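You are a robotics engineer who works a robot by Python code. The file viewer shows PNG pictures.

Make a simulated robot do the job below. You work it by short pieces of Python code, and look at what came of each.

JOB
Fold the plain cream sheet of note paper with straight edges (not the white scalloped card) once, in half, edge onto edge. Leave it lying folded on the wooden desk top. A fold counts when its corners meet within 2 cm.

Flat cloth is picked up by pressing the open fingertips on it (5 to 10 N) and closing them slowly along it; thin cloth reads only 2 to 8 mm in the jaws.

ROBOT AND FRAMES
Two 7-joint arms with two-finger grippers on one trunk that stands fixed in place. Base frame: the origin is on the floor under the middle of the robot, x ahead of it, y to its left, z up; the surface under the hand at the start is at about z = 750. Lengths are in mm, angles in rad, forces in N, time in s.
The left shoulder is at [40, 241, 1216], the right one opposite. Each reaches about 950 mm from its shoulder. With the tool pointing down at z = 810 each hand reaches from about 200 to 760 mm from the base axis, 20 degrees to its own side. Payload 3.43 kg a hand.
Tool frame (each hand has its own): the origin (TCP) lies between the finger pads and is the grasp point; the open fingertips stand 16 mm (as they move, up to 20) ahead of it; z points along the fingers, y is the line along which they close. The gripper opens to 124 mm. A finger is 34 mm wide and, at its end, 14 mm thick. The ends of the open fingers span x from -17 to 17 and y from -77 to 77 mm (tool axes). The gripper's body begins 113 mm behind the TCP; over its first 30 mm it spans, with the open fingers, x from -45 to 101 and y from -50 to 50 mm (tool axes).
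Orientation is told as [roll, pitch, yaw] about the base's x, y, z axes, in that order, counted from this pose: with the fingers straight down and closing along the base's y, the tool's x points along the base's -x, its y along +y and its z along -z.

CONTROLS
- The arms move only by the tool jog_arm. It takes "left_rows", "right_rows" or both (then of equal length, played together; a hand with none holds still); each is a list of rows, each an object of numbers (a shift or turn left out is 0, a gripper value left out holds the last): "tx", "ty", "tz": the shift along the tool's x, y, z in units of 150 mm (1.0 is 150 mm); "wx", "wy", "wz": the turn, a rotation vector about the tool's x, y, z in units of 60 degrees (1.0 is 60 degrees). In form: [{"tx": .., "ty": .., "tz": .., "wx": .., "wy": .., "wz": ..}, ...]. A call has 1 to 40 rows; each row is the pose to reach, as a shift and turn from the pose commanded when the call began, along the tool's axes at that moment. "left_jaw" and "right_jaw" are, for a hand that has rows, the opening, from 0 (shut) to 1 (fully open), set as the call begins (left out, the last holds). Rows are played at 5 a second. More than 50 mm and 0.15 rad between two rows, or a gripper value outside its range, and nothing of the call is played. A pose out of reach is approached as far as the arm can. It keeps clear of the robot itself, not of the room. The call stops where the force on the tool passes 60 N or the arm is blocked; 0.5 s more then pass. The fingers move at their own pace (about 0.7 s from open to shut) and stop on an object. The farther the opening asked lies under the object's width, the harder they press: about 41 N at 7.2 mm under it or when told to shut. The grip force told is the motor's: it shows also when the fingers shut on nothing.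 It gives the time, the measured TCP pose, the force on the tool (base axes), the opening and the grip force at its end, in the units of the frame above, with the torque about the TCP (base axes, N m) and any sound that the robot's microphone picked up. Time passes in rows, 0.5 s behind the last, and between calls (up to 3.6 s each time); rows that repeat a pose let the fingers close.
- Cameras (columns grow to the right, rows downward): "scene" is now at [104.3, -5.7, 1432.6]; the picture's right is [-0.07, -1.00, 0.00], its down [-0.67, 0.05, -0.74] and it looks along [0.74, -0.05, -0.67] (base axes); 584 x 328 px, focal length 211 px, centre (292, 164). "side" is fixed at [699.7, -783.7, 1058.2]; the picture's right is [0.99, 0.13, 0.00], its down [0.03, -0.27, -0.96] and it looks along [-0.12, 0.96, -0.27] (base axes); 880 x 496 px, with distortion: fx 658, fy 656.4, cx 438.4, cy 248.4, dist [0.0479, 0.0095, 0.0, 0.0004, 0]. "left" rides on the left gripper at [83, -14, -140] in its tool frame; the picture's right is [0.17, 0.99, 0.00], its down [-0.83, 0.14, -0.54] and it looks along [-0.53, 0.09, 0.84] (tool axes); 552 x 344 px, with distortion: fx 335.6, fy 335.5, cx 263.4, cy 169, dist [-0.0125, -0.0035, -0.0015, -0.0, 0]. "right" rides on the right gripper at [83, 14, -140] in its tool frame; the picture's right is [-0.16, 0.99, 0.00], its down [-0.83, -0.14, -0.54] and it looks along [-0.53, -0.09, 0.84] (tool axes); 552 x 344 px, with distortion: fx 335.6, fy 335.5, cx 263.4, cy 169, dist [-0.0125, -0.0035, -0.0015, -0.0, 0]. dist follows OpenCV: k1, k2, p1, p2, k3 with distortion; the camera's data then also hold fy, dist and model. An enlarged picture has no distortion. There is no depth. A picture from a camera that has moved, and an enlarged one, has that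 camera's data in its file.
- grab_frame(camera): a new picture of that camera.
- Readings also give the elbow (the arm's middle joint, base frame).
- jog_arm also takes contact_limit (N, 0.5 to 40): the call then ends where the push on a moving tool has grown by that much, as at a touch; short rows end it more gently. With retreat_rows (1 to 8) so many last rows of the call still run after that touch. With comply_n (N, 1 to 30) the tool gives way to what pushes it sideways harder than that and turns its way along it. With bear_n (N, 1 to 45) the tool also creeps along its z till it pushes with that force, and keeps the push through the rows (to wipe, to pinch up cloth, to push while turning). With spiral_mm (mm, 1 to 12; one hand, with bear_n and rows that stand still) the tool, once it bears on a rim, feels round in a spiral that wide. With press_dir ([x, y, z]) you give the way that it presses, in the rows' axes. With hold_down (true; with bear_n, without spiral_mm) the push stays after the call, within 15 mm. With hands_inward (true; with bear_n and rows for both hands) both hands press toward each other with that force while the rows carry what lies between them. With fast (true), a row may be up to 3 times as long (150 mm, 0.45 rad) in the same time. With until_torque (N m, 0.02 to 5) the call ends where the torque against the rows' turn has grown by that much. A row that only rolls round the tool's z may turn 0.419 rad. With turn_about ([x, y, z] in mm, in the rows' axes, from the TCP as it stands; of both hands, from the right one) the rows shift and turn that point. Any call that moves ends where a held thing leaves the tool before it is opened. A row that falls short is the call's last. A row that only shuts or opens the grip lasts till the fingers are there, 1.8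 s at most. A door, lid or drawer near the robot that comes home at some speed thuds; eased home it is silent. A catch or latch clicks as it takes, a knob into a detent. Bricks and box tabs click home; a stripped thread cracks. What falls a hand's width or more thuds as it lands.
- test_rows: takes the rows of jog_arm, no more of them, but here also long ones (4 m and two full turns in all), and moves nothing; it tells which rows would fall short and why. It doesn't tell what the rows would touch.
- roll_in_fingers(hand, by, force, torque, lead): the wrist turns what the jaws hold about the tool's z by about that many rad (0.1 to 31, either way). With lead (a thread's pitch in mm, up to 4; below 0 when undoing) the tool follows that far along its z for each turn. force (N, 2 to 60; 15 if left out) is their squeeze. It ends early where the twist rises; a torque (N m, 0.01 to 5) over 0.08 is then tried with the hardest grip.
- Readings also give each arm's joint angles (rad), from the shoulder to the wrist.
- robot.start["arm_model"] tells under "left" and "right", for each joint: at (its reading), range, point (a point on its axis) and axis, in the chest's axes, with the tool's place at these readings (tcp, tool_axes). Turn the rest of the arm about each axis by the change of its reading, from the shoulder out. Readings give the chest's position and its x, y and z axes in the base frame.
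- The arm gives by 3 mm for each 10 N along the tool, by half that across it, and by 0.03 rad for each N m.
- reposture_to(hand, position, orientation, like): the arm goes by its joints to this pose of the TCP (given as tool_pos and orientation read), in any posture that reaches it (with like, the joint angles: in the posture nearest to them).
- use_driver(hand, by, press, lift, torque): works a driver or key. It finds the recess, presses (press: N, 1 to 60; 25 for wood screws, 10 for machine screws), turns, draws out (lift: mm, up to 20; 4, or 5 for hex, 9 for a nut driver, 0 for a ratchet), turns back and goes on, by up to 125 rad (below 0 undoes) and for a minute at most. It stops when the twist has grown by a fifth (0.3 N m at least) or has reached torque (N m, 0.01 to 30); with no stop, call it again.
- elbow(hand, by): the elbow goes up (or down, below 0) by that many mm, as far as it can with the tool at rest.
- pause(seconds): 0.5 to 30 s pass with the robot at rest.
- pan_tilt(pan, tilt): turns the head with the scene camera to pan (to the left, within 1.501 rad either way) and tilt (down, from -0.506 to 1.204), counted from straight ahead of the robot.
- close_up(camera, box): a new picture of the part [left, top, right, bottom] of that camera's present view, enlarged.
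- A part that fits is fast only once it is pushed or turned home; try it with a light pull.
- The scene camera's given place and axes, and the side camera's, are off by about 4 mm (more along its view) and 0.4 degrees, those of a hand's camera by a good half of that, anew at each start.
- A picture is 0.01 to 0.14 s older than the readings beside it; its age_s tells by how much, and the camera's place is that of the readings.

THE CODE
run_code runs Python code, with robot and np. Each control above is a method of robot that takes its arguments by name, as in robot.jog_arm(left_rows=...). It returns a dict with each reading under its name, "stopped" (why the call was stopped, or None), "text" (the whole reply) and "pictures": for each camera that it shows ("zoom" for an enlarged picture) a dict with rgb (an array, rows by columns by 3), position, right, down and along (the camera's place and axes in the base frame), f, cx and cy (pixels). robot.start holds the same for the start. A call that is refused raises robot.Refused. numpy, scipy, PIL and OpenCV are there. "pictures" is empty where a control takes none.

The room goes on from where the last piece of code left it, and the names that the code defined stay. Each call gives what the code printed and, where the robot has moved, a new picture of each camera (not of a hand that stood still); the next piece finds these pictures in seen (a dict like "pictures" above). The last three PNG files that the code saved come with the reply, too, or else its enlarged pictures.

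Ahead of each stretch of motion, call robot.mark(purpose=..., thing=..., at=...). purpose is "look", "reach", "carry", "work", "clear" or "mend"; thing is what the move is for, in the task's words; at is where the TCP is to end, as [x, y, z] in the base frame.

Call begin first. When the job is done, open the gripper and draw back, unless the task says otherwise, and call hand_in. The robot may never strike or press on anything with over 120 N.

Request:
begin()

```text
The code runs in /workdir/runs/start0.
time_s: 0.0
left_tool_pos: [554.6, 198.0, 943.3]
left_orientation: [0.0, 0.0, 0.001]
left_force: [0.0, 0.2, 0.1]
left_ft_torque: [0.01, 0.01, 0.02]
left_finger_gap: 124.1
left_gripper_force: 0.1
left_joint angles: [1.248, 0.661, -1.189, 1.669, 2.115, -2.21, 1.717]
left_elbow: [336.7, 446.0, 1130.4]
right_tool_pos: [555.9, -246.8, 1018.5]
right_orientation: [0.001, -0.001, -0.002]
right_force: [-0.4, 0.4, 0.7]
right_ft_torque: [0.0, -0.03, -0.02]
right_finger_gap: 124.1
right_gripper_force: 0.0
right_joint angles: [1.539, 0.785, -1.396, 1.662, 2.3, -2.138, 1.613]
right_elbow: [321.0, -481.0, 1214.6]
chest position: [0.2, -0.4, 1214.3]
chest axes: [[1.0, 0.0, 0.0], [0.0, 1.0, 0.0], [0.0, 0.0, 1.0]]
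head pan, tilt: [-0.068, 0.735]
at 0 s; pictures: scene, right, left, side
```

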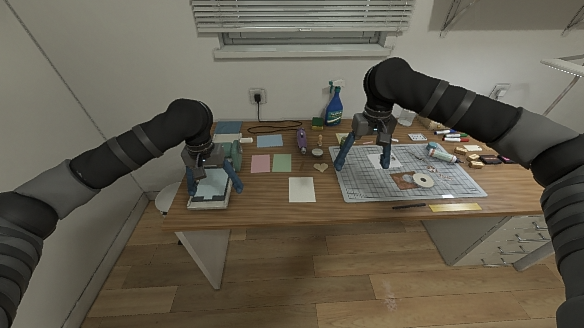

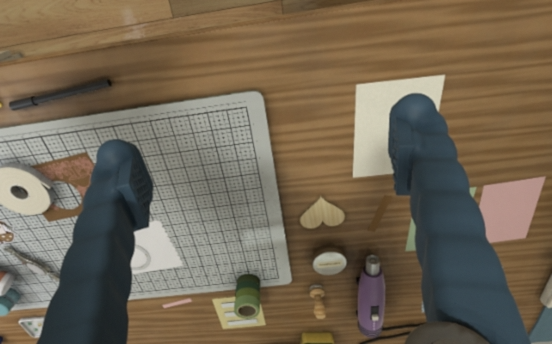

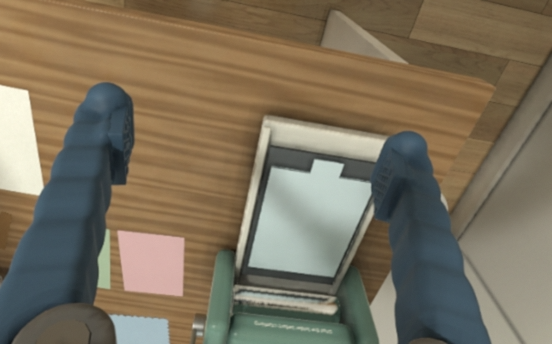

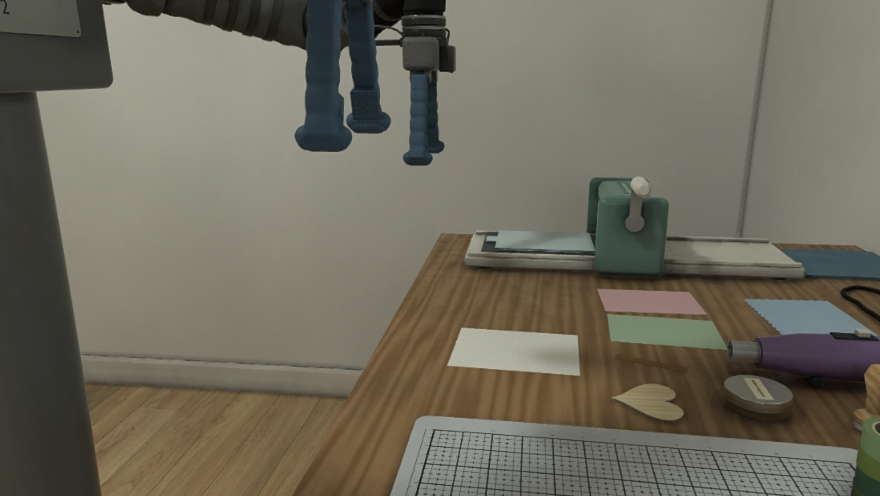

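```python
import json
print(robot.start.keys())
for k,v in robot.start['pictures'].items():
    print(k,{kk:(vv if kk!='rgb' else vv.shape) for kk,vv in v.items()})
print(robot.start['arm_model'])
a=robot.close_up(camera='scene',box=[240,140,360,230])
b=robot.close_up(camera='side',box=[400,280,660,430])
c=robot.close_up(camera='scene',box=[160,90,500,240])
for r in (a,b,c):
    v=r['pictures']['zoom']
    print({kk:(vv if kk!='rgb' else vv.shape) for kk,vv in v.items()})
```

```text
dict_keys(['stopped', 'text', 'time_s', 'left_tool_pos', 'left_orientation', 'left_force', 'left_ft_torque', 'left_finger_gap', 'left_gripper_force', 'left_joint angles', 'left_elbow', 'right_tool_pos', 'right_orientation', 'right_force', 'right_ft_torque', 'right_finger_gap', 'right_gripper_force', 'right_joint angles', 'right_elbow', 'chest position', 'chest axes', 'head pan, tilt', 'pictures', 'arm_model'])
scene {'position': array([ 104.3,   -5.7, 1432.6]), 'right': array([-0.0672, -0.9977,  0.    ]), 'down': array([-0.6687,  0.0451, -0.7422]), 'along': array([ 0.7405, -0.0499, -0.6702]), 'f': 210.6, 'cx': 292.0, 'cy': 164.0, 'age_s': 0.105, 'rgb': (328, 584, 3)}
right {'position': array([ 474.1, -233.1, 1157. ]), 'right': array([ 1.662e-01,  9.861e-01, -6.000e-04]), 'down': array([ 0.8304, -0.1396,  0.5394]), 'along': array([ 0.5318, -0.09  , -0.8421]), 'f': 335.6, 'cx': 263.4, 'cy': 169.0, 'fy': 335.5, 'dist': array([-0.0125, -0.0035, -0.0015, -0.    ,  0.    ]), 'model': 'radial', 'age_s': 0.099, 'rgb': (344, 552, 3)}
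left {'position': array([ 472.6,  184. , 1082. ]), 'right': array([-1.681e-01,  9.857e-01,  6.000e-04]), 'down': array([0.8301, 0.1413, 0.5394]), 'along': array([ 0.5317,  0.0911, -0.842 ]), 'f': 335.6, 'cx': 263.4, 'cy': 169.0, 'fy': 335.5, 'dist': array([-0.0125, -0.0035, -0.0015, -0.    ,  0.    ]), 'model': 'radial', 'age_s': 0.114, 'rgb': (344, 552, 3)}
side {'position': array([ 699.7, -783.7, 1058.2]), 'right': array([0.992 , 0.1263, 0.    ]), 'down': array([ 0.0338, -0.2657, -0.9635]), 'along': array([-0.1217,  0.9558, -0.2678]), 'f': 658.0, 'cx': 438.4, 'cy': 248.4, 'fy': 656.4, 'dist': array([0.0479, 0.0095, 0.    , 0.0004, 0.    ]), 'model': 'radial', 'age_s': 0.089, 'rgb': (496, 880, 3)}
{'left': {'at': [1.24861, 0.66183, -1.18822, 1.66871, 2.11482, -2.20959, 1.71758], 'range': [[-1.15192, 2.96706], [-0.40143, 2.56563], [-2.56563, 2.56563], [0.03491, 2.51327], [-2.86234, 2.86234], [-2.86234, 2.86234], [-3.00197, 3.00197]], 'point': [[40.0, 168.3, 0.0], [40.0, 241.2, 0.0], [122.2, 308.8, -27.4], [334.7, 443.5, -86.1], [422.0, 376.4, -72.3], [553.8, 198.1, -27.7], [553.8, 198.1, -82.7]], 'axis': [[0.0, -1.0, 0.0], [0.3166, 0.0, 0.9486], [-0.7482, -0.6146, 0.2498], [-0.076, -0.2945, -0.9526], [-0.5828, 0.7883, -0.1972], [-0.8568, 0.1261, 0.4999], [-0.0003, 0.0002, 1.0]], 'slides': [False, False, False, False, False, False, False], 'tcp': [553.9, 198.0, -272.7], 'tool_axes': [[-1.0, -0.0008, -0.0003], [-0.0008, 1.0, -0.0002], [0.0003, -0.0002, -1.0]]}, 'right': {'at': [1.53886, 0.78557, -1.39591, 1.66103, 2.30052, -2.13768, 1.61268], 'range': [[-1.15192, 2.96706], [-0.40143, 2.56563], [-2.56563, 2.56563], [0.03491, 2.51327], [-2.86234, 2.86234], [-2.86234, 2.86234], [-3.00197, 3.00197]], 'point': [[40.0, -168.4, 0.0], [40.0, -241.3, 0.0], [117.6, -319.0, -2.5], [320.7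, -478.6, -3.5], [412.3, -418.0, 12.5], [556.0, -246.7, 47.1], [556.0, -246.7, -7.9]], 'axis': [[0.0, -1.0, 0.0], [-0.032, 0.0, -0.9995], [0.7066, -0.7073, -0.0226], [-0.0915, -0.123, 0.9882], [0.6352, 0.7571, 0.1531], [0.8655, 0.0356, -0.4997], [0.0006, 0.0003, -1.0]], 'slides': [False, False, False, False, False, False, False], 'tcp': [556.2, -246.7, -197.9], 'tool_axes': [[-1.0, 0.0009, -0.0006], [0.0009, 1.0, 0.0003], [0.0006, 0.0003, -1.0]]}}
{'position': array([ 104.3,   -5.7, 1432.6]), 'right': array([-0.0672, -0.9977,  0.    ]), 'down': array([-0.6687,  0.0451, -0.7422]), 'along': array([ 0.7405, -0.0499, -0.6702]), 'f': 767.6, 'cx': 262.8, 'cy': 87.5, 'age_s': 0.105, 'rgb': (328, 584, 3)}
{'position': array([ 699.7, -783.7, 1058.2]), 'right': array([0.992 , 0.1263, 0.    ]), 'down': array([ 0.0338, -0.2657, -0.9635]), 'along': array([-0.1217,  0.9558, -0.2678]), 'f': 2183.0, 'cx': 138.2, 'cy': -104.4, 'age_s': 0.089, 'rgb': (497, 880, 3)}
{'position': array([ 104.3,   -5.7, 1432.6]), 'right': array([-0.0672, -0.9977,  0.    ]), 'down': array([-0.6687,  0.0451, -0.7422]), 'along': array([ 0.7405, -0.0499, -0.6702]), 'f': 361.8, 'cx': 226.7, 'cy': 162.3, 'age_s': 0.105, 'rgb': (328, 584, 3)}
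at 0 s; pictures: 002_zoom.png, 003_zoom.png, 004_zoom.png
```

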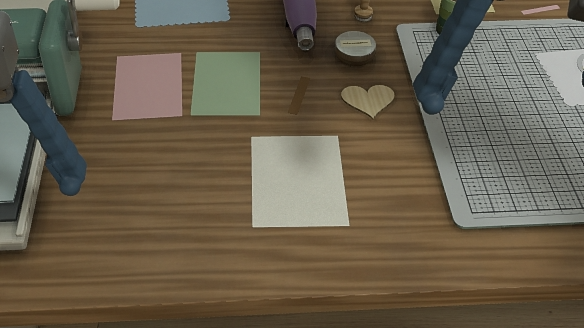

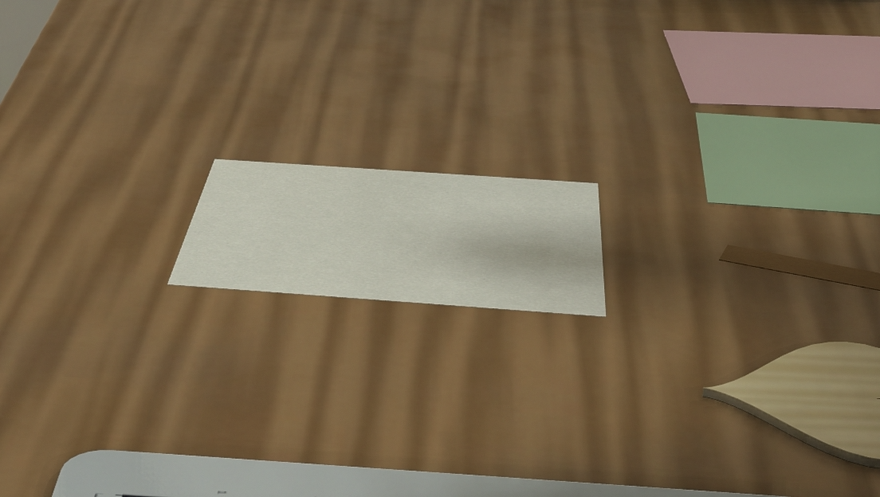

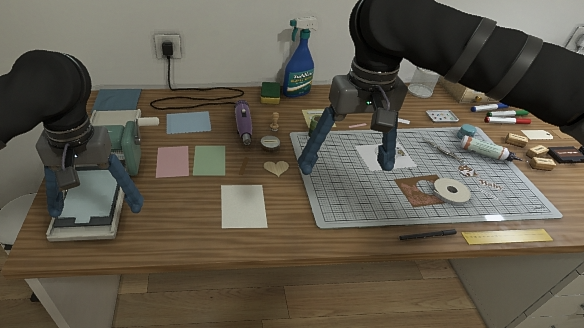

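```python
import cv2
from PIL import Image
np.set_printoptions(precision=1,suppress=True)
def ray(p,uv):
    u,v=uv
    fx=p['f'];fy=p.get('fy',fx)
    if 'dist' in p:
        K=np.array([[fx,0,p['cx']],[0,fy,p['cy']],[0,0,1]])
        x,y=cv2.undistortPoints(np.array([[[u,v]]],float),K,np.array(p['dist'],float))[0,0]
    else:
        x,y=(u-p['cx'])/fx,(v-p['cy'])/fy
    d=np.array(p['along'])+x*np.array(p['right'])+y*np.array(p['down'])
    return np.array(p['position'],float),d/np.linalg.norm(d)
def onz(p,uv,z=750):
    o,d=ray(p,uv); return o+d*(z-o[2])/d[2]
def tri(obs):
    A=np.zeros((3,3));b=np.zeros(3)
    for p,uv in obs:
        o,d=ray(p,uv);M=np.eye(3)-np.outer(d,d);A+=M;b+=M@o
    X=np.linalg.solve(A,b)
    return X,[np.linalg.norm(np.cross(X-ray(p,uv)[0],ray(p,uv)[1])) for p,uv in obs]
def proj(p,X):
    d=np.array(X,float)-p['position']
    c=np.array([d@p['right'],d@p['down'],d@p['along']])
    fx=p['f'];fy=p.get('fy',fx)
    if 'dist' in p:
        K=np.array([[fx,0,p['cx']],[0,fy,p['cy']],[0,0,1]])
        return cv2.projectPoints(c[None],np.zeros(3),np.zeros(3),K,np.array(p['dist'],float))[0][0,0]
    return np.array([fx*c[0]/c[2]+p['cx'],fy*c[1]/c[2]+p['cy']])
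A=a['pictures']['zoom'];B=b['pictures']['zoom'];C=c['pictures']['zoom'];R0=robot.start['pictures']['right'];L0=robot.start['pictures']['left']
cs={'nearL':[(A,(253,226.5)),(B,(214.5,159)),(R0,(444.5,74.5))],
'nearR':[(A,(349.5,225.5)),(B,(168,284.5)),(R0,(356,84))],
'farR':[(A,(338.5,136)),(B,(606,316.5)),(R0,(353,177))],
'farL':[(A,(251,136.5)),(B,(598,183.5))]}
for k,o in cs.items():
    print(k,tri(o),[onz(*x) for x in o])
for uv in [(0,313),(290,303),(580,292)]: print('edge',onz(A,uv))
for uv in [(457,225),(398,25),(373,118),(292,113),(190,115),(260,114),(28,248),(78,108)]: print(uv,onz(A,uv))
print(onz(B,(0,103)),onz(B,(58,0)))
```

```text
nearL (array([633.3, -31.8, 746.5]), [np.float64(1.3553408218153777), np.float64(0.934044794623209), np.float64(1.7423168031419203)]) [array([630.5, -30.3, 750. ]), array([633.1, -38.9, 750. ]), array([632.6, -35.1, 750. ])]
nearR (array([ 627.8, -139.5,  746.4]), [np.float64(1.900468226950898), np.float64(0.8584540626666263), np.float64(2.21577937870208)]) [array([ 624.7, -136.9,  750. ]), array([ 628.1, -145.4,  750. ]), array([ 626.8, -142.6,  750. ])]
farR (array([ 766.9, -146.8,  747.4]), [np.float64(2.3201550928002854), np.float64(0.9237300967339055), np.float64(2.6784073268104183)]) [array([ 762.7, -144.1,  750. ]), array([ 765.9, -150.7,  750. ]), array([ 766.7, -149.6,  750. ])]
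farL (array([772.2, -36. , 746.7]), [np.float64(0.12959455908097964), np.float64(0.12959455908112277)]) [array([769.1, -35.8, 750. ]), array([771.3, -44.3, 750. ])]
edge [540.1 228.6 750. ]
edge [531.9 -62.1 750. ]
edge [ 524.7 -359.7  750. ]
(457, 225) [ 617.4 -255.8  750. ]
(398, 25) [ 980.9 -262.4  750. ]
(373, 118) [ 791.4 -192.4  750. ]
(292, 113) [807.4 -90.5 750. ]
(190, 115) [812.5  39.7 750. ]
(260, 114) [808.3 -49.6 750. ]
(28, 248) [618.1 213.2 750. ]
(78, 108) [835.2 183.7 750. ]
[544.2   7.6 750. ] [546.  137.8 750. ]
at 0 s; pictures: none, as the robot has not moved
```

```python
f1=robot.close_up(camera='side',box=[270,0,490,170])['pictures']['zoom']
f2=robot.close_up(camera='scene',box=[315,105,415,180])['pictures']['zoom']
f3=robot.close_up(camera='right',box=[330,60,520,260])['pictures']['zoom']
```

```text
at 0 s; pictures: 005_zoom.png, 006_zoom.png, 007_zoom.png
```

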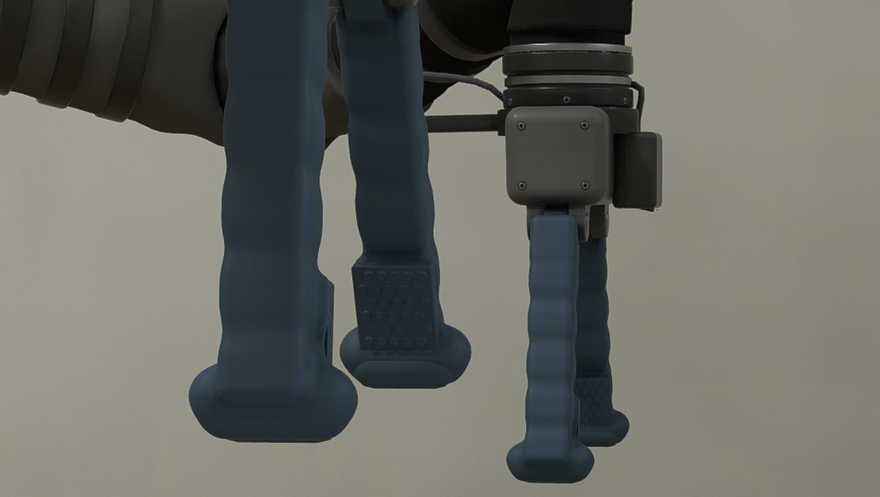

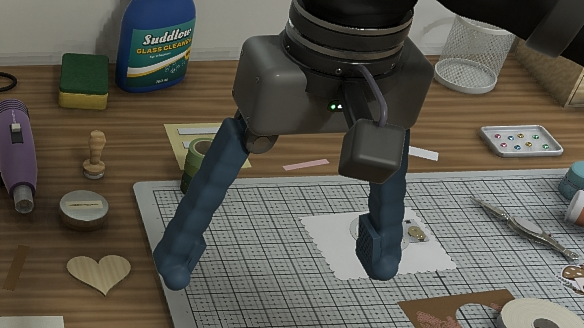

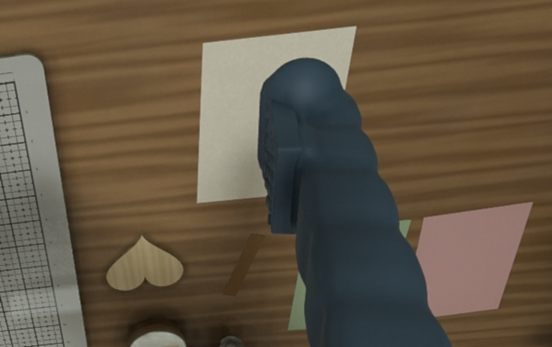

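```python
from scipy.spatial.transform import Rotation as Rot, Slerp
def onplane(p,uv,ax,val):
    o,d=ray(p,uv); return o+d*(val-o[ax])/d[ax]
T=np.array(robot.start['right_tool_pos'])
for n,uv in dict(pivL=(260,140),rootL=(233,125),tipL=(172,265),tipR=(377,257),rootR=(392,135)).items():
    print(n,onplane(f2,uv,0,T[0])-T)
for n,uv in dict(tipbot=(405,388),footL=(340,350),footR=(472,350),padtopL=(352,266),padtopR=(431,266),padbotL=(360,349),padbotR=(437,349),facetop=(403,361)).items():
    print(n,onplane(f1,uv,1,T[1]+63)-T)
TL=np.array(robot.start['left_tool_pos'])
for n,uv in dict(bodyTL=(506,108),bodyBR=(611,206),boxTR=(662,132),boxBR=(662,209),root=(553,215),wristTL=(504,48),wristTR=(631,48)).items():
    print(n,onplane(f1,uv,1,TL[1]-50)-TL)

R_DOWN=np.diag([-1.,1,-1])
def Rrpy(rpy): return Rot.from_euler('xyz',rpy).as_matrix()@R_DOWN
def rpy(R): return Rot.from_matrix(R@R_DOWN.T).as_euler('xyz')
def rx(a): return Rot.from_euler('x',a,degrees=True).as_matrix()
def ry(a): return Rot.from_euler('y',a,degrees=True).as_matrix()
def rz(a): return Rot.from_euler('z',a,degrees=True).as_matrix()
AM=robot.start['arm_model'];CH=np.array(robot.start['chest position'])
def fk(hand,q,full=False):
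    m=AM[hand];R=np.eye(3);t=np.zeros(3);pts=[]
    for i in range(7):
        p=np.array(m['point'][i]);ax=np.array(m['axis'][i]);ax=ax/np.linalg.norm(ax)
        pts.append(R@p+t+CH)
        Ri=Rot.from_rotvec(ax*(q[i]-m['at'][i])).as_matrix()
        t=R@(p-Ri@p)+t;R=R@Ri
    P=R@np.array(m['tcp'])+t+CH;Rt=R@np.array(m['tool_axes']).T
    return (P,Rt,pts) if full else (P,Rt)
def ik(hand,P,R,q0,it=100):
    m=AM[hand];lo,hi=np.array(m['range']).T;q=np.array(q0,float)
    for _ in range(it):
        p,r=fk(hand,q);e=np.r_[(P-p)/300,Rot.from_matrix(R@r.T).as_rotvec()]
        if np.linalg.norm(e)<1e-4:break
        J=np.zeros((6,7))
        for i in range(7):
            d=q.copy();d[i]+=1e-4;p2,r2=fk(hand,d)
            J[:,i]=np.r_[(p2-p)/300,Rot.from_matrix(r2@r.T).as_rotvec()]/1e-4
        dq=J.T@np.linalg.solve(J@J.T+1e-3*np.eye(6),e)
        q=np.clip(q+dq*min(1,0.3/np.abs(dq).max()),lo+.02,hi-.02)
    return q,np.linalg.norm(e)
def row(P0,R0,P,R):
    t=R0.T@(np.array(P,float)-P0)/150;w=Rot.from_matrix(R0.T@R).as_rotvec()/(np.pi/3)
    return dict(tx=float(t[0]),ty=float(t[1]),tz=float(t[2]),wx=float(w[0]),wy=float(w[1]),wz=float(w[2]))
def pose(r,h): return np.array(r[h+'_tool_pos'],float),Rrpy(r[h+'_orientation'])
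PL,RL=pose(robot.start,'left');PR,RR=pose(robot.start,'right')
# horizontal hand: z along +x; roll = direction of tool x about base x
def Rh(roll,tilt=0,yaw=0):
    R=np.array([[0,0,1.],[1,0,0],[0,1,0]]) # tool x=+y (left), tool y=+z, tool z=+x
    return rz(yaw)@ry(tilt)@rx(roll)@R
for name,r0 in (('cam left->top->right',0),('cam right->bottom->left',180)):
  for yg in (16,90):
    poses=[([440,yg,800],Rh(r0)),([508,yg,750],Rh(r0)),([540,yg-20,790],Rh(r0+45,5)),([555,yg-60,810],Rh(r0+90,10)),([555,yg-100,790],Rh(r0+135,15)),([555,yg-116,765],Rh(r0+180,15))]
    t=robot.test_rows(left_rows=[row(PL,RL,*p) for p in poses])
    print(name,yg,t['text'])
    q=np.array(robot.start['left_joint angles'])
    for p in poses:
        q,e=ik('left',np.array(p[0],float),p[1],q); print('   ',np.round(q,2).tolist(),round(e,4),fk('left',q,True)[2][3])
```

```text
pivL [-0.  35.4 91.5]
rootL [  0.   54.3 103.3]
tipL [ 0.  74.8 -9.3]
tipR [  0.  -68.4 -10.6]
rootR [ -0.  -47.1  91.4]
tipbot [  2.4  63.  -20.2]
footL [-18.   63.   -8.7]
footR [24.  63.  -8.3]
padtopL [-13.2  63.   16.9]
padtopR [11.6 63.  17. ]
padbotL [-11.6  63.   -8.4]
padbotR [12.9 63.  -8.1]
facetop [  2.   63.  -11.9]
bodyTL [-22.8 -50.  151.3]
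bodyBR [ 26.4 -50.  107.3]
boxTR [ 50.2 -50.  140.4]
boxBR [ 50.4 -50.  106. ]
root [ -1.1 -50.  103.2]
wristTL [-23.3 -50.  177.7]
wristTR [ 35.7 -50.  177.2]
cam left->top->right 16 left hand would fall short: row 4, 5, 6 (row 4: the arm would meet the robot's body; short by 6.0 mm and 0.646 rad; another posture of the arm reaches the last pose)
    [0.96, 0.12, -2.32, 1.75, 0.7, -2.84, 1.87] 0.0001 [327.1 260.8 985.2]
    [1.06, -0.06, -2.55, 1.47, 0.71, -2.47, 1.89] 0.0001 [ 346.2  203.2 1014. ]
    [1.25, -0.11, -2.55, 1.58, 0.81, -2.32, 1.03] 0.0001 [ 375.9  184.7 1075.3]
    [1.37, -0.22, -2.55, 1.59, 0.91, -2.14, 0.16] 0.0001 [ 382.2  144.1 1120. ]
    [1.37, -0.32, -2.55, 1.48, 0.94, -1.96, -0.74] 0.0001 [ 370.8  110.5 1119.9]
    [1.28, -0.34, -2.55, 1.35, 0.88, -1.91, -1.58] 0.0001 [ 357.8  102.5 1091.1]
cam left->top->right 90 left hand would fall short: row 4, 5, 6 (row 4: the arm would meet the robot's body; short by 4.0 mm and 0.489 rad; another posture of the arm reaches the last pose)
    [0.98, 0.3, -2.37, 1.87, 0.53, -2.77, 1.84] 0.0 [322.9 328.5 996.1]
    [1.07, 0.14, -2.54, 1.58, 0.56, -2.47, 1.89] 0.0 [ 348.4  272.9 1016.3]
    [1.25, 0.09, -2.55, 1.71, 0.65, -2.34, 1.02] 0.0001 [ 379.9  257.9 1074.6]
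    [1.38, -0.02, -2.55, 1.74, 0.78, -2.2, 0.18] 0.0001 [ 394.2  216.5 1117.8]
    [1.38, -0.13, -2.55, 1.65, 0.83, -2.04, -0.68] 0.0001 [ 390.   176.4 1121.2]
    [1.31, -0.16, -2.55, 1.54, 0.8, -2.0, -1.5] 0.0001 [ 379.8  164.2 1096. ]
cam right->bottom->left 16 left hand would fall short: row 1, 2, 3 (row 1: joint 7 at its end (1 is at the shoulder); short by 19.0 mm and 0.157 rad; another posture of the arm reaches the last pose)
    [-0.29, 0.07, -0.75, 1.75, -1.57, -0.87, 2.98] 0.4988 [-43.2 243.5 856.2]
    [-0.09, 0.04, -0.75, 1.47, -1.57, -0.9, 2.98] 0.682 [ 29.9 235.3 846.8]
    [-0.08, -0.05, -0.66, 1.58, -1.34, -0.77, 2.48] 0.0001 [ 35.5 202.  848.7]
    [0.0, -0.11, -0.73, 1.59, -1.06, -0.89, 1.48] 0.0 [ 64.5 178.6 852.7]
    [0.11, -0.13, -0.85, 1.48, -0.89, -1.07, 0.76] 0.0 [100.2 169.1 858.7]
    [0.22, -0.1, -1.01, 1.35, -0.81, -1.2, 0.18] 0.0 [135.8 177.5 865. ]
cam right->bottom->left 90 left hand would fall short: row 1, 2, 3 (row 1: joint 7 at its end (1 is at the shoulder); short by 15.0 mm and 0.14 rad; another posture of the arm reaches the last pose)
    [-0.36, 0.18, -0.62, 1.87, -1.57, -0.76, 2.98] 0.5236 [-64.5 290.1 865.3]
    [-0.15, 0.17, -0.66, 1.58, -1.57, -0.81, 2.98] 0.7004 [ 11.3 285.7 850.5]
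    [-0.14, 0.07, -0.57, 1.71, -1.28, -0.67, 2.42] 0.0 [ 16.7 249.9 847.5]
    [-0.02, 0.07, -0.7, 1.74, -0.92, -0.88, 1.45] 0.0 [ 58.  245.1 847.1]
    [0.12, 0.08, -0.88, 1.65, -0.73, -1.11, 0.76] 0.0 [103.3 245.8 852.1]
    [0.25, 0.12, -1.07, 1.54, -0.65, -1.25, 0.21] 0.0 [145.2 257.8 862.3]
at 0 s; pictures: scene, side
```

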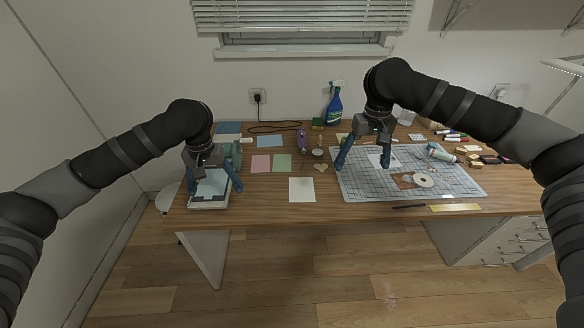

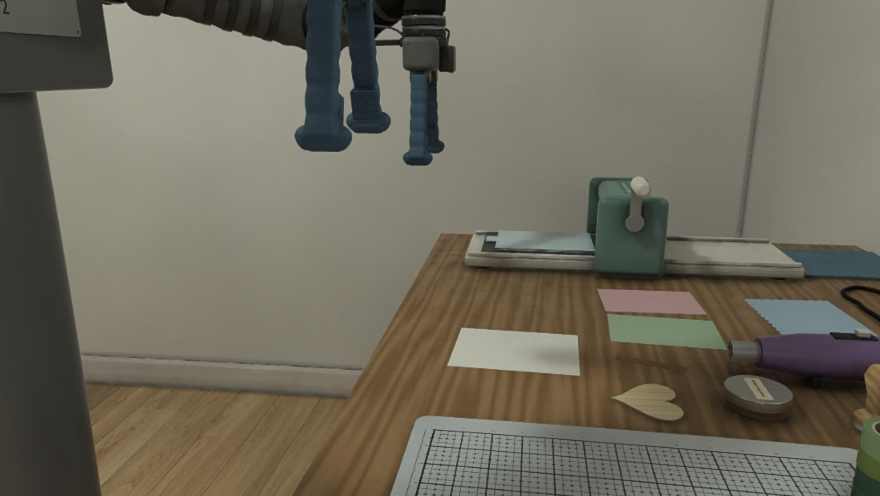

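```python
g1=robot.close_up(camera='side',box=[290,300,470,496])['pictures']['zoom']
g2=robot.close_up(camera='scene',box=[260,190,350,240])['pictures']['zoom']
g3=robot.close_up(camera='right',box=[200,0,480,174])['pictures']['zoom']
def tiltR(t,yaw=0):  # right hand, pointing forward, t deg below horizontal, camera on the right side
    return rz(yaw)@ry(t-90)@rz(90)@R_DOWN
print(np.round(tiltR(30),2))
poses=[([690,-85,800],tiltR(65)),([690,-85,775],tiltR(65)),([565,-75,775],tiltR(65)),([480,-75,765],tiltR(30)),([512,-75,762],tiltR(30)),([550,-75,890],tiltR(100)),([640,-75,820],tiltR(90)),([570,-75,772],tiltR(30))]
print(robot.test_rows(right_rows=[row(PR,RR,*p) for p in poses])['text'])
q=np.array(robot.start['right_joint angles'])
for p in poses:
    q,e=ik('right',np.array(p[0],float),p[1],q); print('   ',np.round(q,2).tolist(),round(e,4),fk('right',q,True)[2][3])
```

```text
[[-0.  -0.5  0.9]
 [-1.   0.   0. ]
 [-0.  -0.9 -0.5]]
every row is in reach
    [1.05, 0.31, -1.26, 1.27, 1.16, -1.52, -0.18] 0.0 [ 355.6 -325.7 1045.3]
    [1.03, 0.3, -1.27, 1.22, 1.11, -1.46, -0.21] 0.0 [ 351.9 -320.  1035.8]
    [0.91, 0.45, -1.33, 1.73, 1.1, -1.72, 0.17] 0.0 [ 314.8 -375.2 1009.7]
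    [0.61, 0.54, -1.57, 2.0, 0.11, -1.77, 0.6] 0.0 [ 229.6 -402.4  943.4]
    [0.67, 0.52, -1.57, 1.92, 0.13, -1.7, 0.58] 0.0 [ 245.8 -397.8  952.6]
    [1.22, 0.32, -1.25, 1.36, 2.16, -2.24, 0.22] 0.0 [ 378.8 -330.4 1102.2]
    [1.1, 0.17, -1.09, 1.02, 1.64, -2.0, -0.19] 0.0 [ 372.7 -275.8 1061.4]
    [0.62, 0.48, -1.36, 1.81, 0.1, -1.52, 0.35] 0.0 [ 241.3 -384.7  941.9]
at 0 s; pictures: scene, side, 013_zoom.png, 014_zoom.png, 015_zoom.png
```

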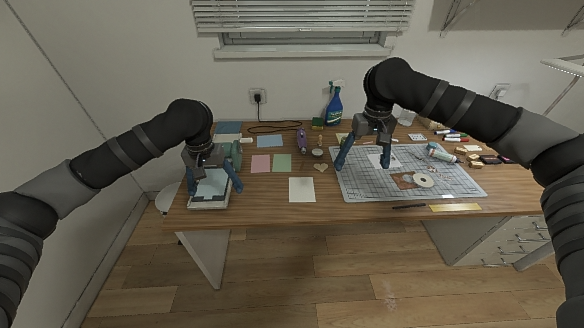

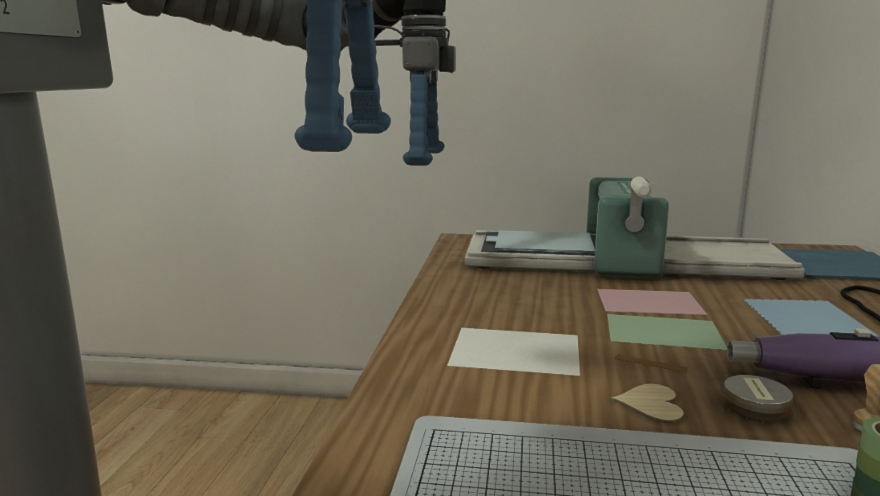

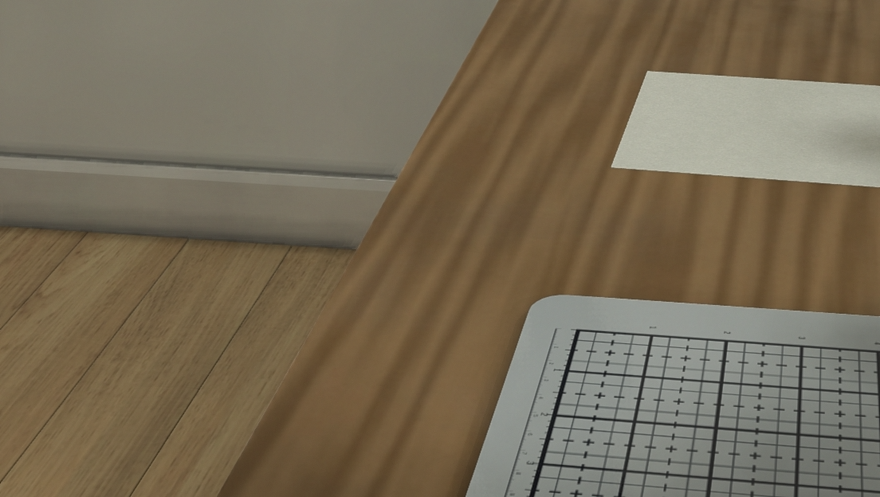

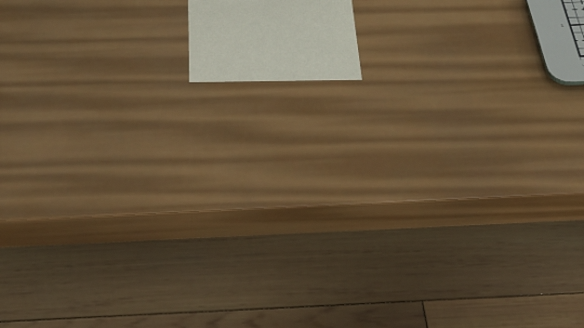

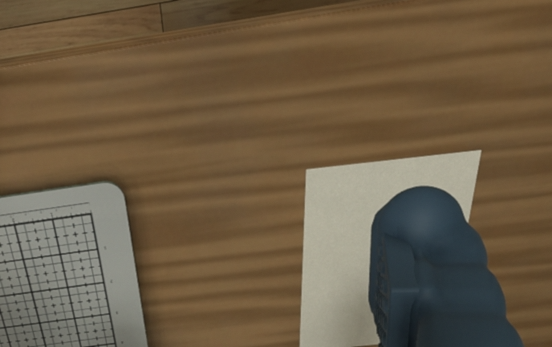

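```python
for z in (750,747):
    print('side',[onz(g1,uv,z) for uv in [(497,0),(357,247),(218,496)]],'corners',onz(g1,(647,71),z),onz(g1,(611,167),z))
    print('scene',[onz(g2,uv,z) for uv in [(0,220),(290,206.5),(583,194)]],'corners',onz(g2,(189,82),z),onz(g2,(362,79.5),z))
    print('right',[onz(g3,uv,z) for uv in [(0,68),(200,33),(380,2)]],'corners',onz(g3,(481.5,150),z),onz(g3,(306,169.5),z))
from scipy.interpolate import PchipInterpolator
def path(wps,step=30,astep=0.12,ease=True,n=None):
    """smooth path through (P,R) waypoints; first is the start; returns poses after the start"""
    Ps=np.array([w[0] for w in wps],float);Rs=Rot.from_matrix(np.array([w[1] for w in wps]))
    d=[max(np.linalg.norm(Ps[i+1]-Ps[i])/step,(Rs[i+1]*Rs[i].inv()).magnitude()/astep,1e-3) for i in range(len(wps)-1)]
    s=np.r_[0,np.cumsum(d)]
    fp=PchipInterpolator(s,Ps);fr=Slerp(s,Rs)
    N=n or int(np.ceil(s[-1]))+(2 if ease else 0)
    w=np.ones(N)
    if ease and N>=5: w[0]=w[-1]=0.35;w[1]=w[-2]=0.7
    u=np.cumsum(w)/w.sum()*s[-1];u[-1]=s[-1]
    u=np.minimum(u,s[-1])
    return [(fp(x),fr(x).as_matrix()) for x in u]
cmd={'left':(PL.copy(),RL.copy()),'right':(PR.copy(),RR.copy())}
last=robot.start
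def rows_of(h,poses): return [row(*cmd[h],*p) for p in poses]
def show(r,hs=('left','right')):
    print('t',r['time_s'],'stopped:',r['stopped'])
    for h in hs:
        if h+'_tool_pos' in r:
            print(h,r[h+'_tool_pos'],r[h+'_orientation'],'F',r[h+'_force'],'T',r[h+'_ft_torque'],'gap',r[h+'_finger_gap'],'gf',r[h+'_gripper_force'],'elbow',r[h+'_elbow'])
def go(left=None,right=None,resync=False,**kw):
    global last
    a={}
    if left is not None:a['left_rows']=rows_of('left',left)
    if right is not None:a['right_rows']=rows_of('right',right)
    r=robot.jog_arm(**a,**kw);last=r
    hs=[]
    for h,p in (('left',left),('right',right)):
        if p is None: continue
        hs.append(h)
        cmd[h]=pose(r,h) if (r['stopped'] or resync) else (np.array(p[-1][0],float),p[-1][1])
    show(r,hs)
    return r
def Z(cam,box): return robot.close_up(camera=cam,box=box)['pictures']['zoom']
```

```text
side [array([544.3,  49.4, 750. ]), array([ 540.3, -225.5,  750. ]), array([ 538.8, -377. ,  750. ])] corners [633.  -38.9 750. ] [ 627.8 -144.9  750. ]
scene [array([539.6,  83. , 750. ]), array([537.3, -82.1, 750. ]), array([ 534.2, -251.6,  750. ])] corners [629.5 -29.5 750. ] [ 624.2 -136.8  750. ]
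right [array([ 536.7, -317.5,  750. ]), array([ 537.4, -200.3,  750. ]), array([ 538.3, -100. ,  750. ])] corners [633.3 -34.2 750. ] [ 627.7 -142.4  750. ]
side [array([542.8,  57.5, 747. ]), array([ 538.8, -220.1,  747. ]), array([ 537.2, -373. ,  747. ])] corners [632.4 -31.7 747. ] [ 627.1 -138.7  747. ]
scene [array([541.5,  83.4, 747. ]), array([539.2, -82.5, 747. ]), array([ 536.1, -252.7,  747. ])] corners [631.8 -29.6 747. ] [ 626.5 -137.4  747. ]
right [array([ 537.2, -318.1,  747. ]), array([ 537.9, -200.1,  747. ]), array([538.7, -99.1, 747. ])] corners [634.4 -32.8 747. ] [ 628.8 -141.7  747. ]
at 0 s; pictures: none, as the robot has not moved
```

```python
YAW=-2.7
Rd=tiltR(65,YAW)
robot.mark(purpose='reach',thing='cream sheet of note paper',at=[699,-89,778])
p=path([cmd['right'],([690,-100,850],Rd),([699,-89,792],Rd)],step=35,astep=0.13)
print(len(p),robot.test_rows(right_rows=rows_of('right',p))['text'])
r=go(right=p,right_jaw=40/124)
r=go(right=[([699,-89,z],Rd) for z in (788,784,781,778,775,772,769)],contact_limit=3)
print(r['text'])
h1=Z('side',[420,250,660,400])
```

```text
16 every row is in reach
t 3.8 stopped: None
right [697.7, -88.3, 791.7] [-0.436, 0.004, 1.524] F [0.8, -0.1, -0.4] T [0.0, 0.0, -0.03] gap 39.7 gf 0.0 elbow [358.7, -315.4, 1045.5]
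t 5.3 stopped: stopped in row 5 (right hand): the force on the tool changed by as much as was asked; the commanded pose now lies on the row's line, as far along as the tool got
right [698.6, -89.6, 780.4] [-0.436, 0.002, 1.524] F [0.1, -0.7, 0.9] T [0.0, -0.01, -0.02] gap 39.7 gf 0.0 elbow [357.0, -314.6, 1044.4]
time_s: 5.3
left_tool_pos: [554.6, 198.1, 943.3]
left_orientation: [0.0, 0.0, 0.001]
left_force: [0.0, 0.1, -1.3]
left_ft_torque: [0.0, 0.04, 0.02]
left_finger_gap: 124.1
left_gripper_force: 0.1
left_joint angles: [1.248, 0.661, -1.189, 1.669, 2.115, -2.21, 1.717]
left_elbow: [337.6, 443.6, 1127.4]
right_tool_pos: [698.6, -89.6, 780.4]
right_orientation: [-0.436, 0.002, 1.524]
right_force: [0.1, -0.7, 0.9]
right_ft_torque: [0.0, -0.01, -0.02]
right_finger_gap: 39.7
right_gripper_force: 0.0
right_joint angles: [1.051, 0.279, -1.286, 1.182, 1.126, -1.461, -0.178]
right_elbow: [357.0, -314.6, 1044.4]
right joints allow a turn about the tool's z of: [3.84, -2.967]
chest position: [0.2, -0.4, 1214.3]
chest axes: [[1.0, 0.0, 0.0], [0.0, 1.0, 0.0], [0.0, 0.0, 1.0]]
head pan, tilt: [-0.068, 0.735]
stopped in row 5 (right hand): the force on the tool changed by as much as was asked; the commanded pose now lies on the row's line, as far along as the tool got
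at 5 s; pictures: scene, right, side, 021_zoom.png
```

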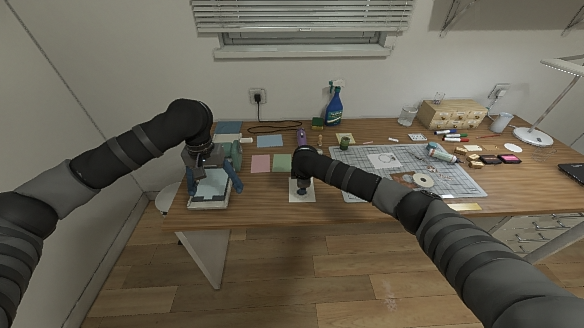

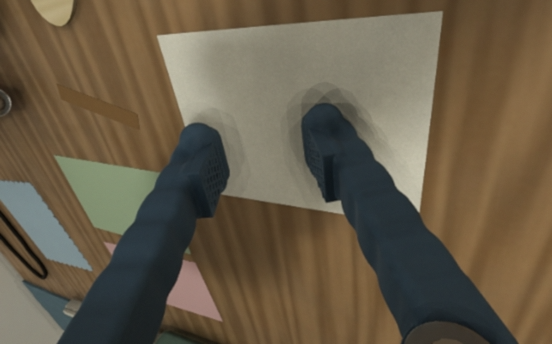

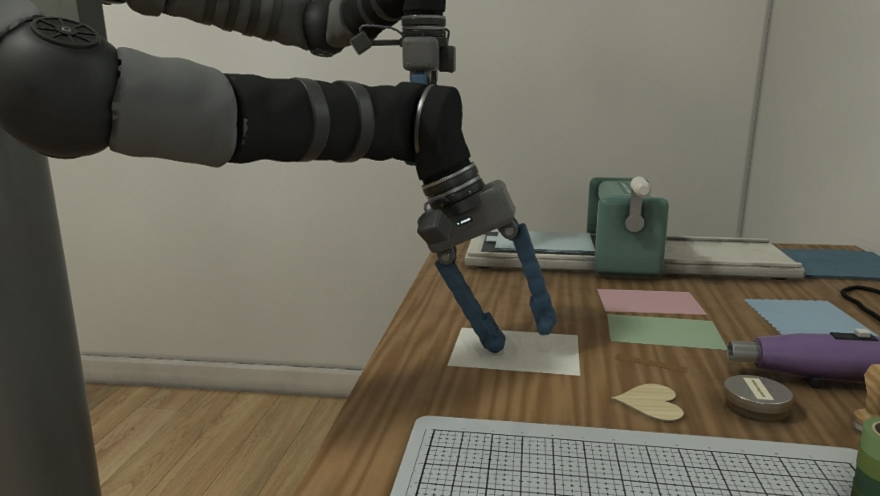

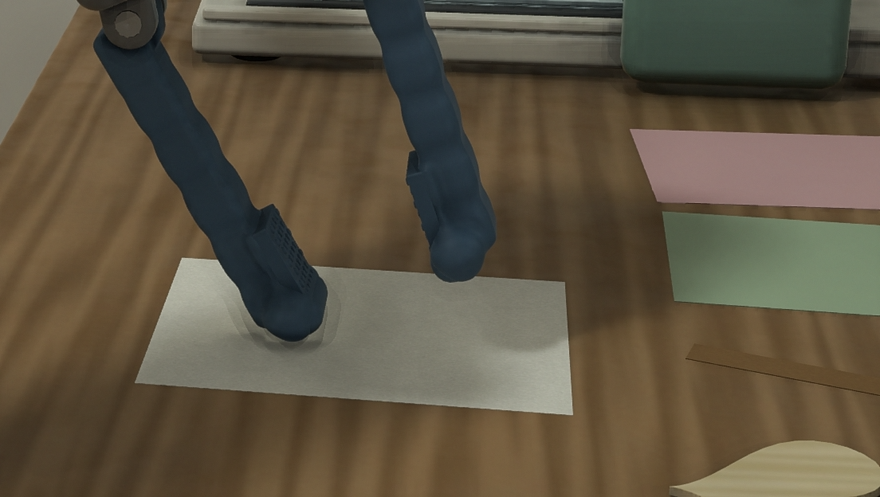

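```python
H=seen['right']
for uv in [(443,11),(157.5,35)]: print(onz(H,uv))
P0,R0_=cmd['right']
tgt=P0+[-118,26,0]
robot.mark(purpose='work',thing='cream sheet of note paper',at=tgt.round().tolist())
dn=(R0_.T@np.array([0,0,-1.])).tolist()
p=[(P0,R0_)]*3+path([(P0,R0_),(tgt,R0_)],step=12)
r=go(right=p,bear_n=5,press_dir=dn,resync=True)
print(r['text'].split('head pan')[1])
h1=Z('side',[350,250,590,400])
```

```text
[ 625.5 -138.7  750. ]
[ 767.3 -146.6  750. ]
t 9.0 stopped: None
right [583.4, -63.2, 780.8] [-0.44, 0.0, 1.524] F [1.8, -0.3, 5.8] T [0.0, 0.05, 0.0] gap 39.8 gf 0.0 elbow [326.1, -354.1, 1015.3]
, tilt: [-0.068, 0.735]
at 9 s; pictures: scene, right, side, 024_zoom.png
```

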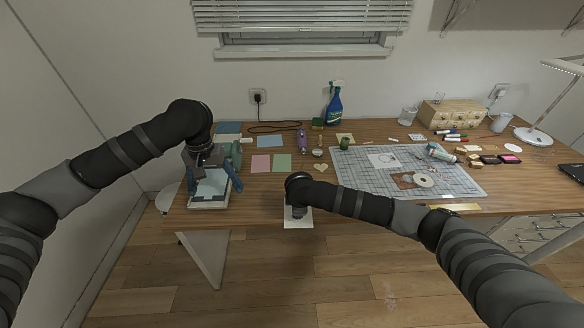

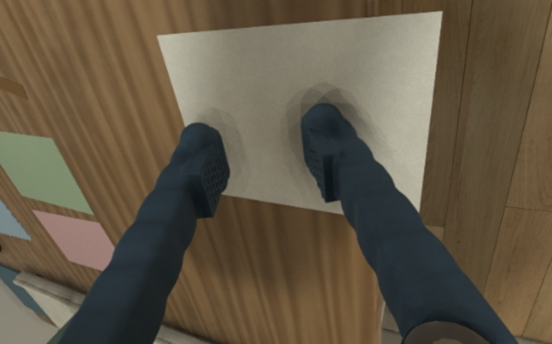

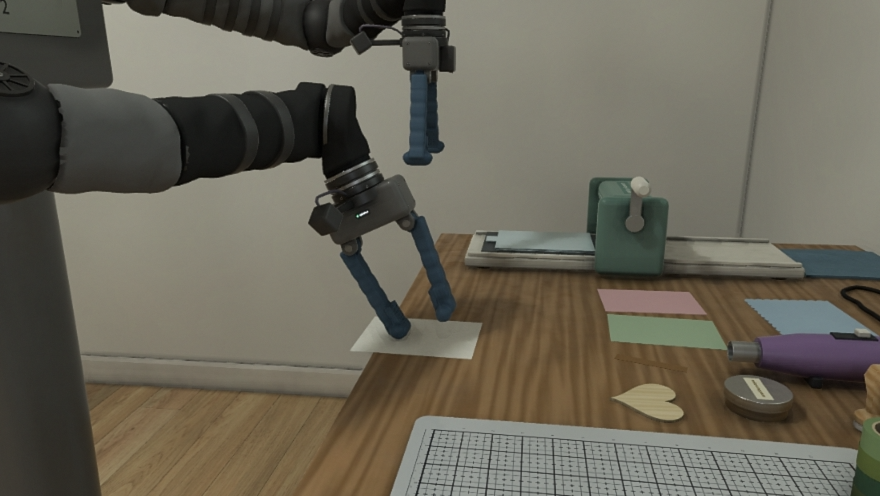

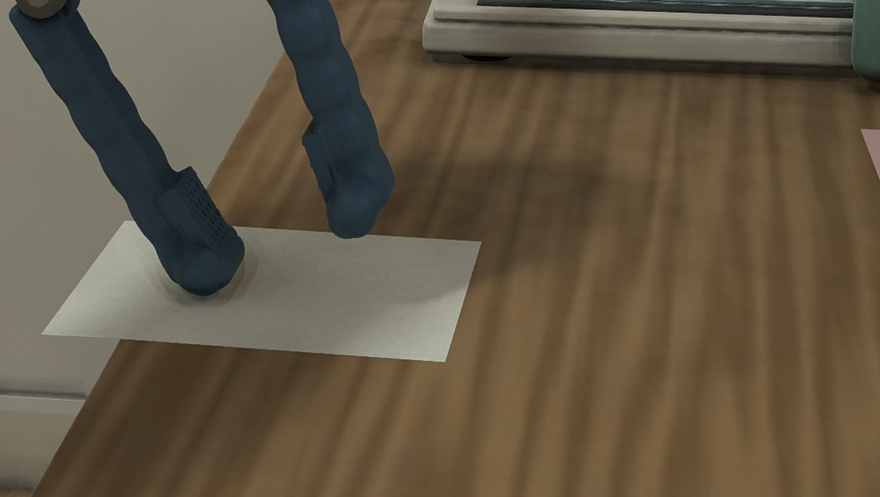

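```python
H=seen['right']
for uv in [(443,11),(157.5,35),(366,8),(380,300)]: print('hand',uv,onz(H,uv))
for uv in [(42,334),(125,221),(481,241.5),(445.5,362),(120,340),(210,190)]: print('side',uv,onz(h1,uv,747.5))
s1=Z('scene',[260,190,340,240])
h2=Z('right',[330,0,490,100])
```

```text
hand (443, 11) [ 510.  -112.9  750. ]
hand (157.5, 35) [ 651.  -120.4  750. ]
hand (366, 8) [ 537.9 -117.9  750. ]
hand (380, 300) [537.3  67.6 750. ]
side (42, 334) [ 513.8 -115.9  747.5]
side (125, 221) [518.9  -9.7 747.5]
side (481, 241.5) [656.9 -13.4 747.5]
side (445.5, 362) [ 651.9 -120.7  747.5]
side (120, 340) [ 541.2 -117.4  747.5]
side (210, 190) [545.4  27.8 747.5]
at 9 s; pictures: 026_zoom.png, 027_zoom.png
```

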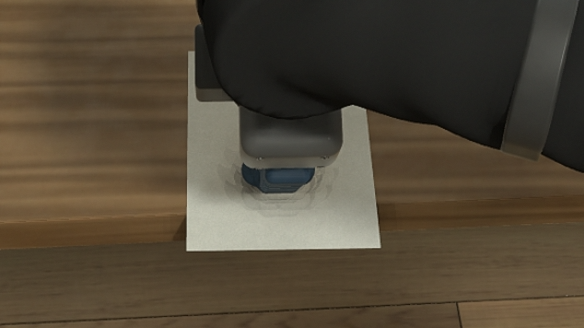

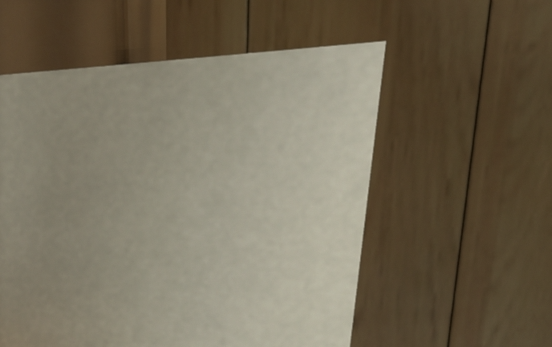

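```python
Rg=tiltR(25,YAW)
robot.mark(purpose='reach',thing='cream sheet of note paper',at=[525,-61,767])
p=path([cmd['right'],([575,-63,800],tiltR(61,YAW)),([515,-60,808],tiltR(36,YAW)),([487,-59,790],tiltR(26,YAW)),([489,-59.5,769],Rg),([503,-60,766.5],Rg)],step=22,astep=0.11)
print(len(p))
t=robot.test_rows(right_rows=rows_of('right',p+[([525,-61,767],Rg)]))['text'];print(t)
if t.startswith('every'):
    r=go(right=p,right_jaw=44/124)
    h1=Z('side',[280,270,480,400])
```

```text
11
every row is in reach
t 11.8 stopped: None
right [499.6, -59.1, 764.1] [-1.127, 0.0, 1.523] F [0.3, 0.6, 0.2] T [-0.03, 0.01, 0.0] gap 43.5 gf 0.2 elbow [254.1, -373.0, 947.6]
at 12 s; pictures: scene, right, side, 030_zoom.png
```

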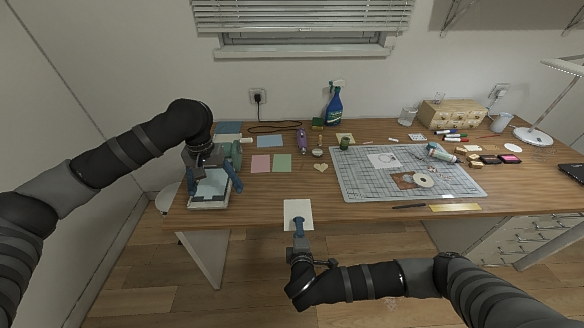

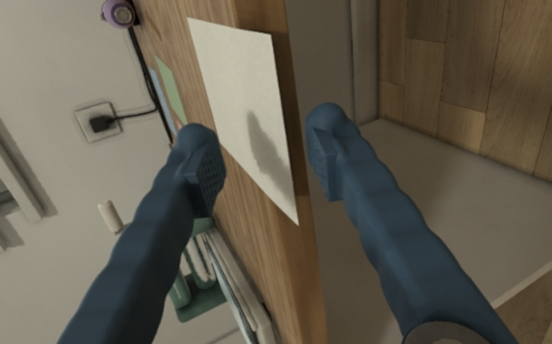

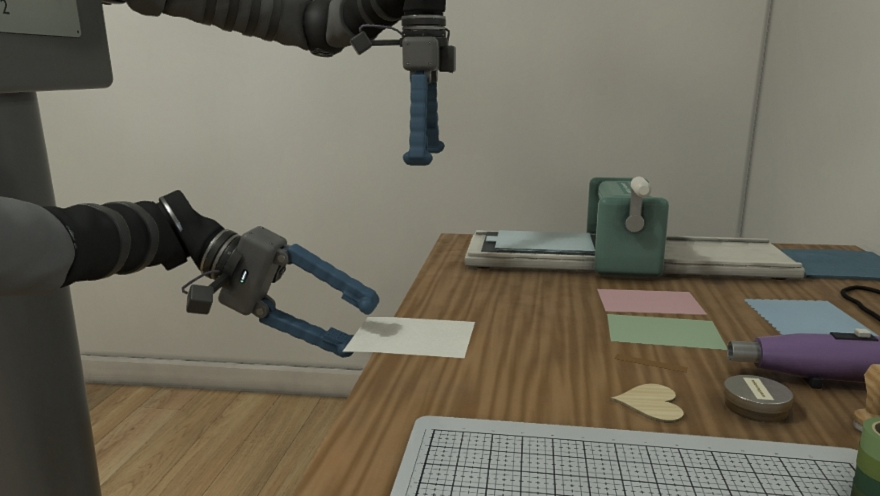

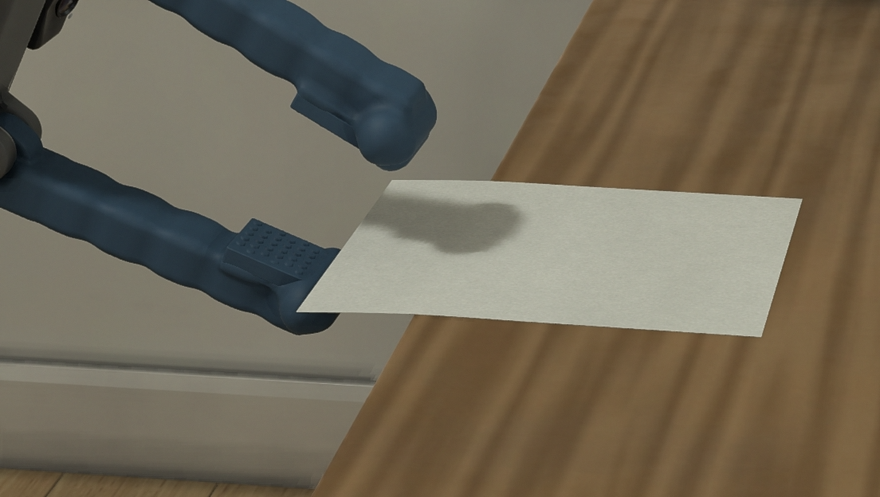

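```python
H=seen['right']
cmd['right']=pose(last,'right')
for n,a_,b_ in [('nearR',(271.5,34),(297,312)),('nearL',(299,226),(391,180)),('farR',(187,17.5),(762,337))]:
    print(n,tri([(H,a_),(h1,b_)]),onz(h1,b_,747.5))
print('farL',onz(h1,(802,199),747.5),'edge',onz(h1,(415,315),747.5),onz(h1,(492,181),747.5))
h2=Z('right',[170,0,400,240])
print('foot lower side',onplane(h1,(338,255),1,-50),onplane(h1,(300,333),1,-75))
```

```text
nearR (array([ 505.3, -113.3,  745.9]), [np.float64(0.984748584253871), np.float64(0.9847485842539592)]) [ 506.5 -119.1  747.5]
nearL (array([507.9,  -3.5, 746.4]), [np.float64(2.218025665909873), np.float64(2.218025665909986)]) [509.7 -12.2 747.5]
farR (array([ 644.2, -119.1,  749.2]), [np.float64(1.4578641013285216), np.float64(1.4578641013284126)]) [ 643.9 -118.9  747.5]
farL [647.6 -11.7 747.5] edge [ 541.4 -116.7  747.5] [543.5  -8.8 747.5]
foot lower side [500.8 -50.  736. ] [494.4 -75.  719.8]
at 12 s; pictures: 032_zoom.png
```

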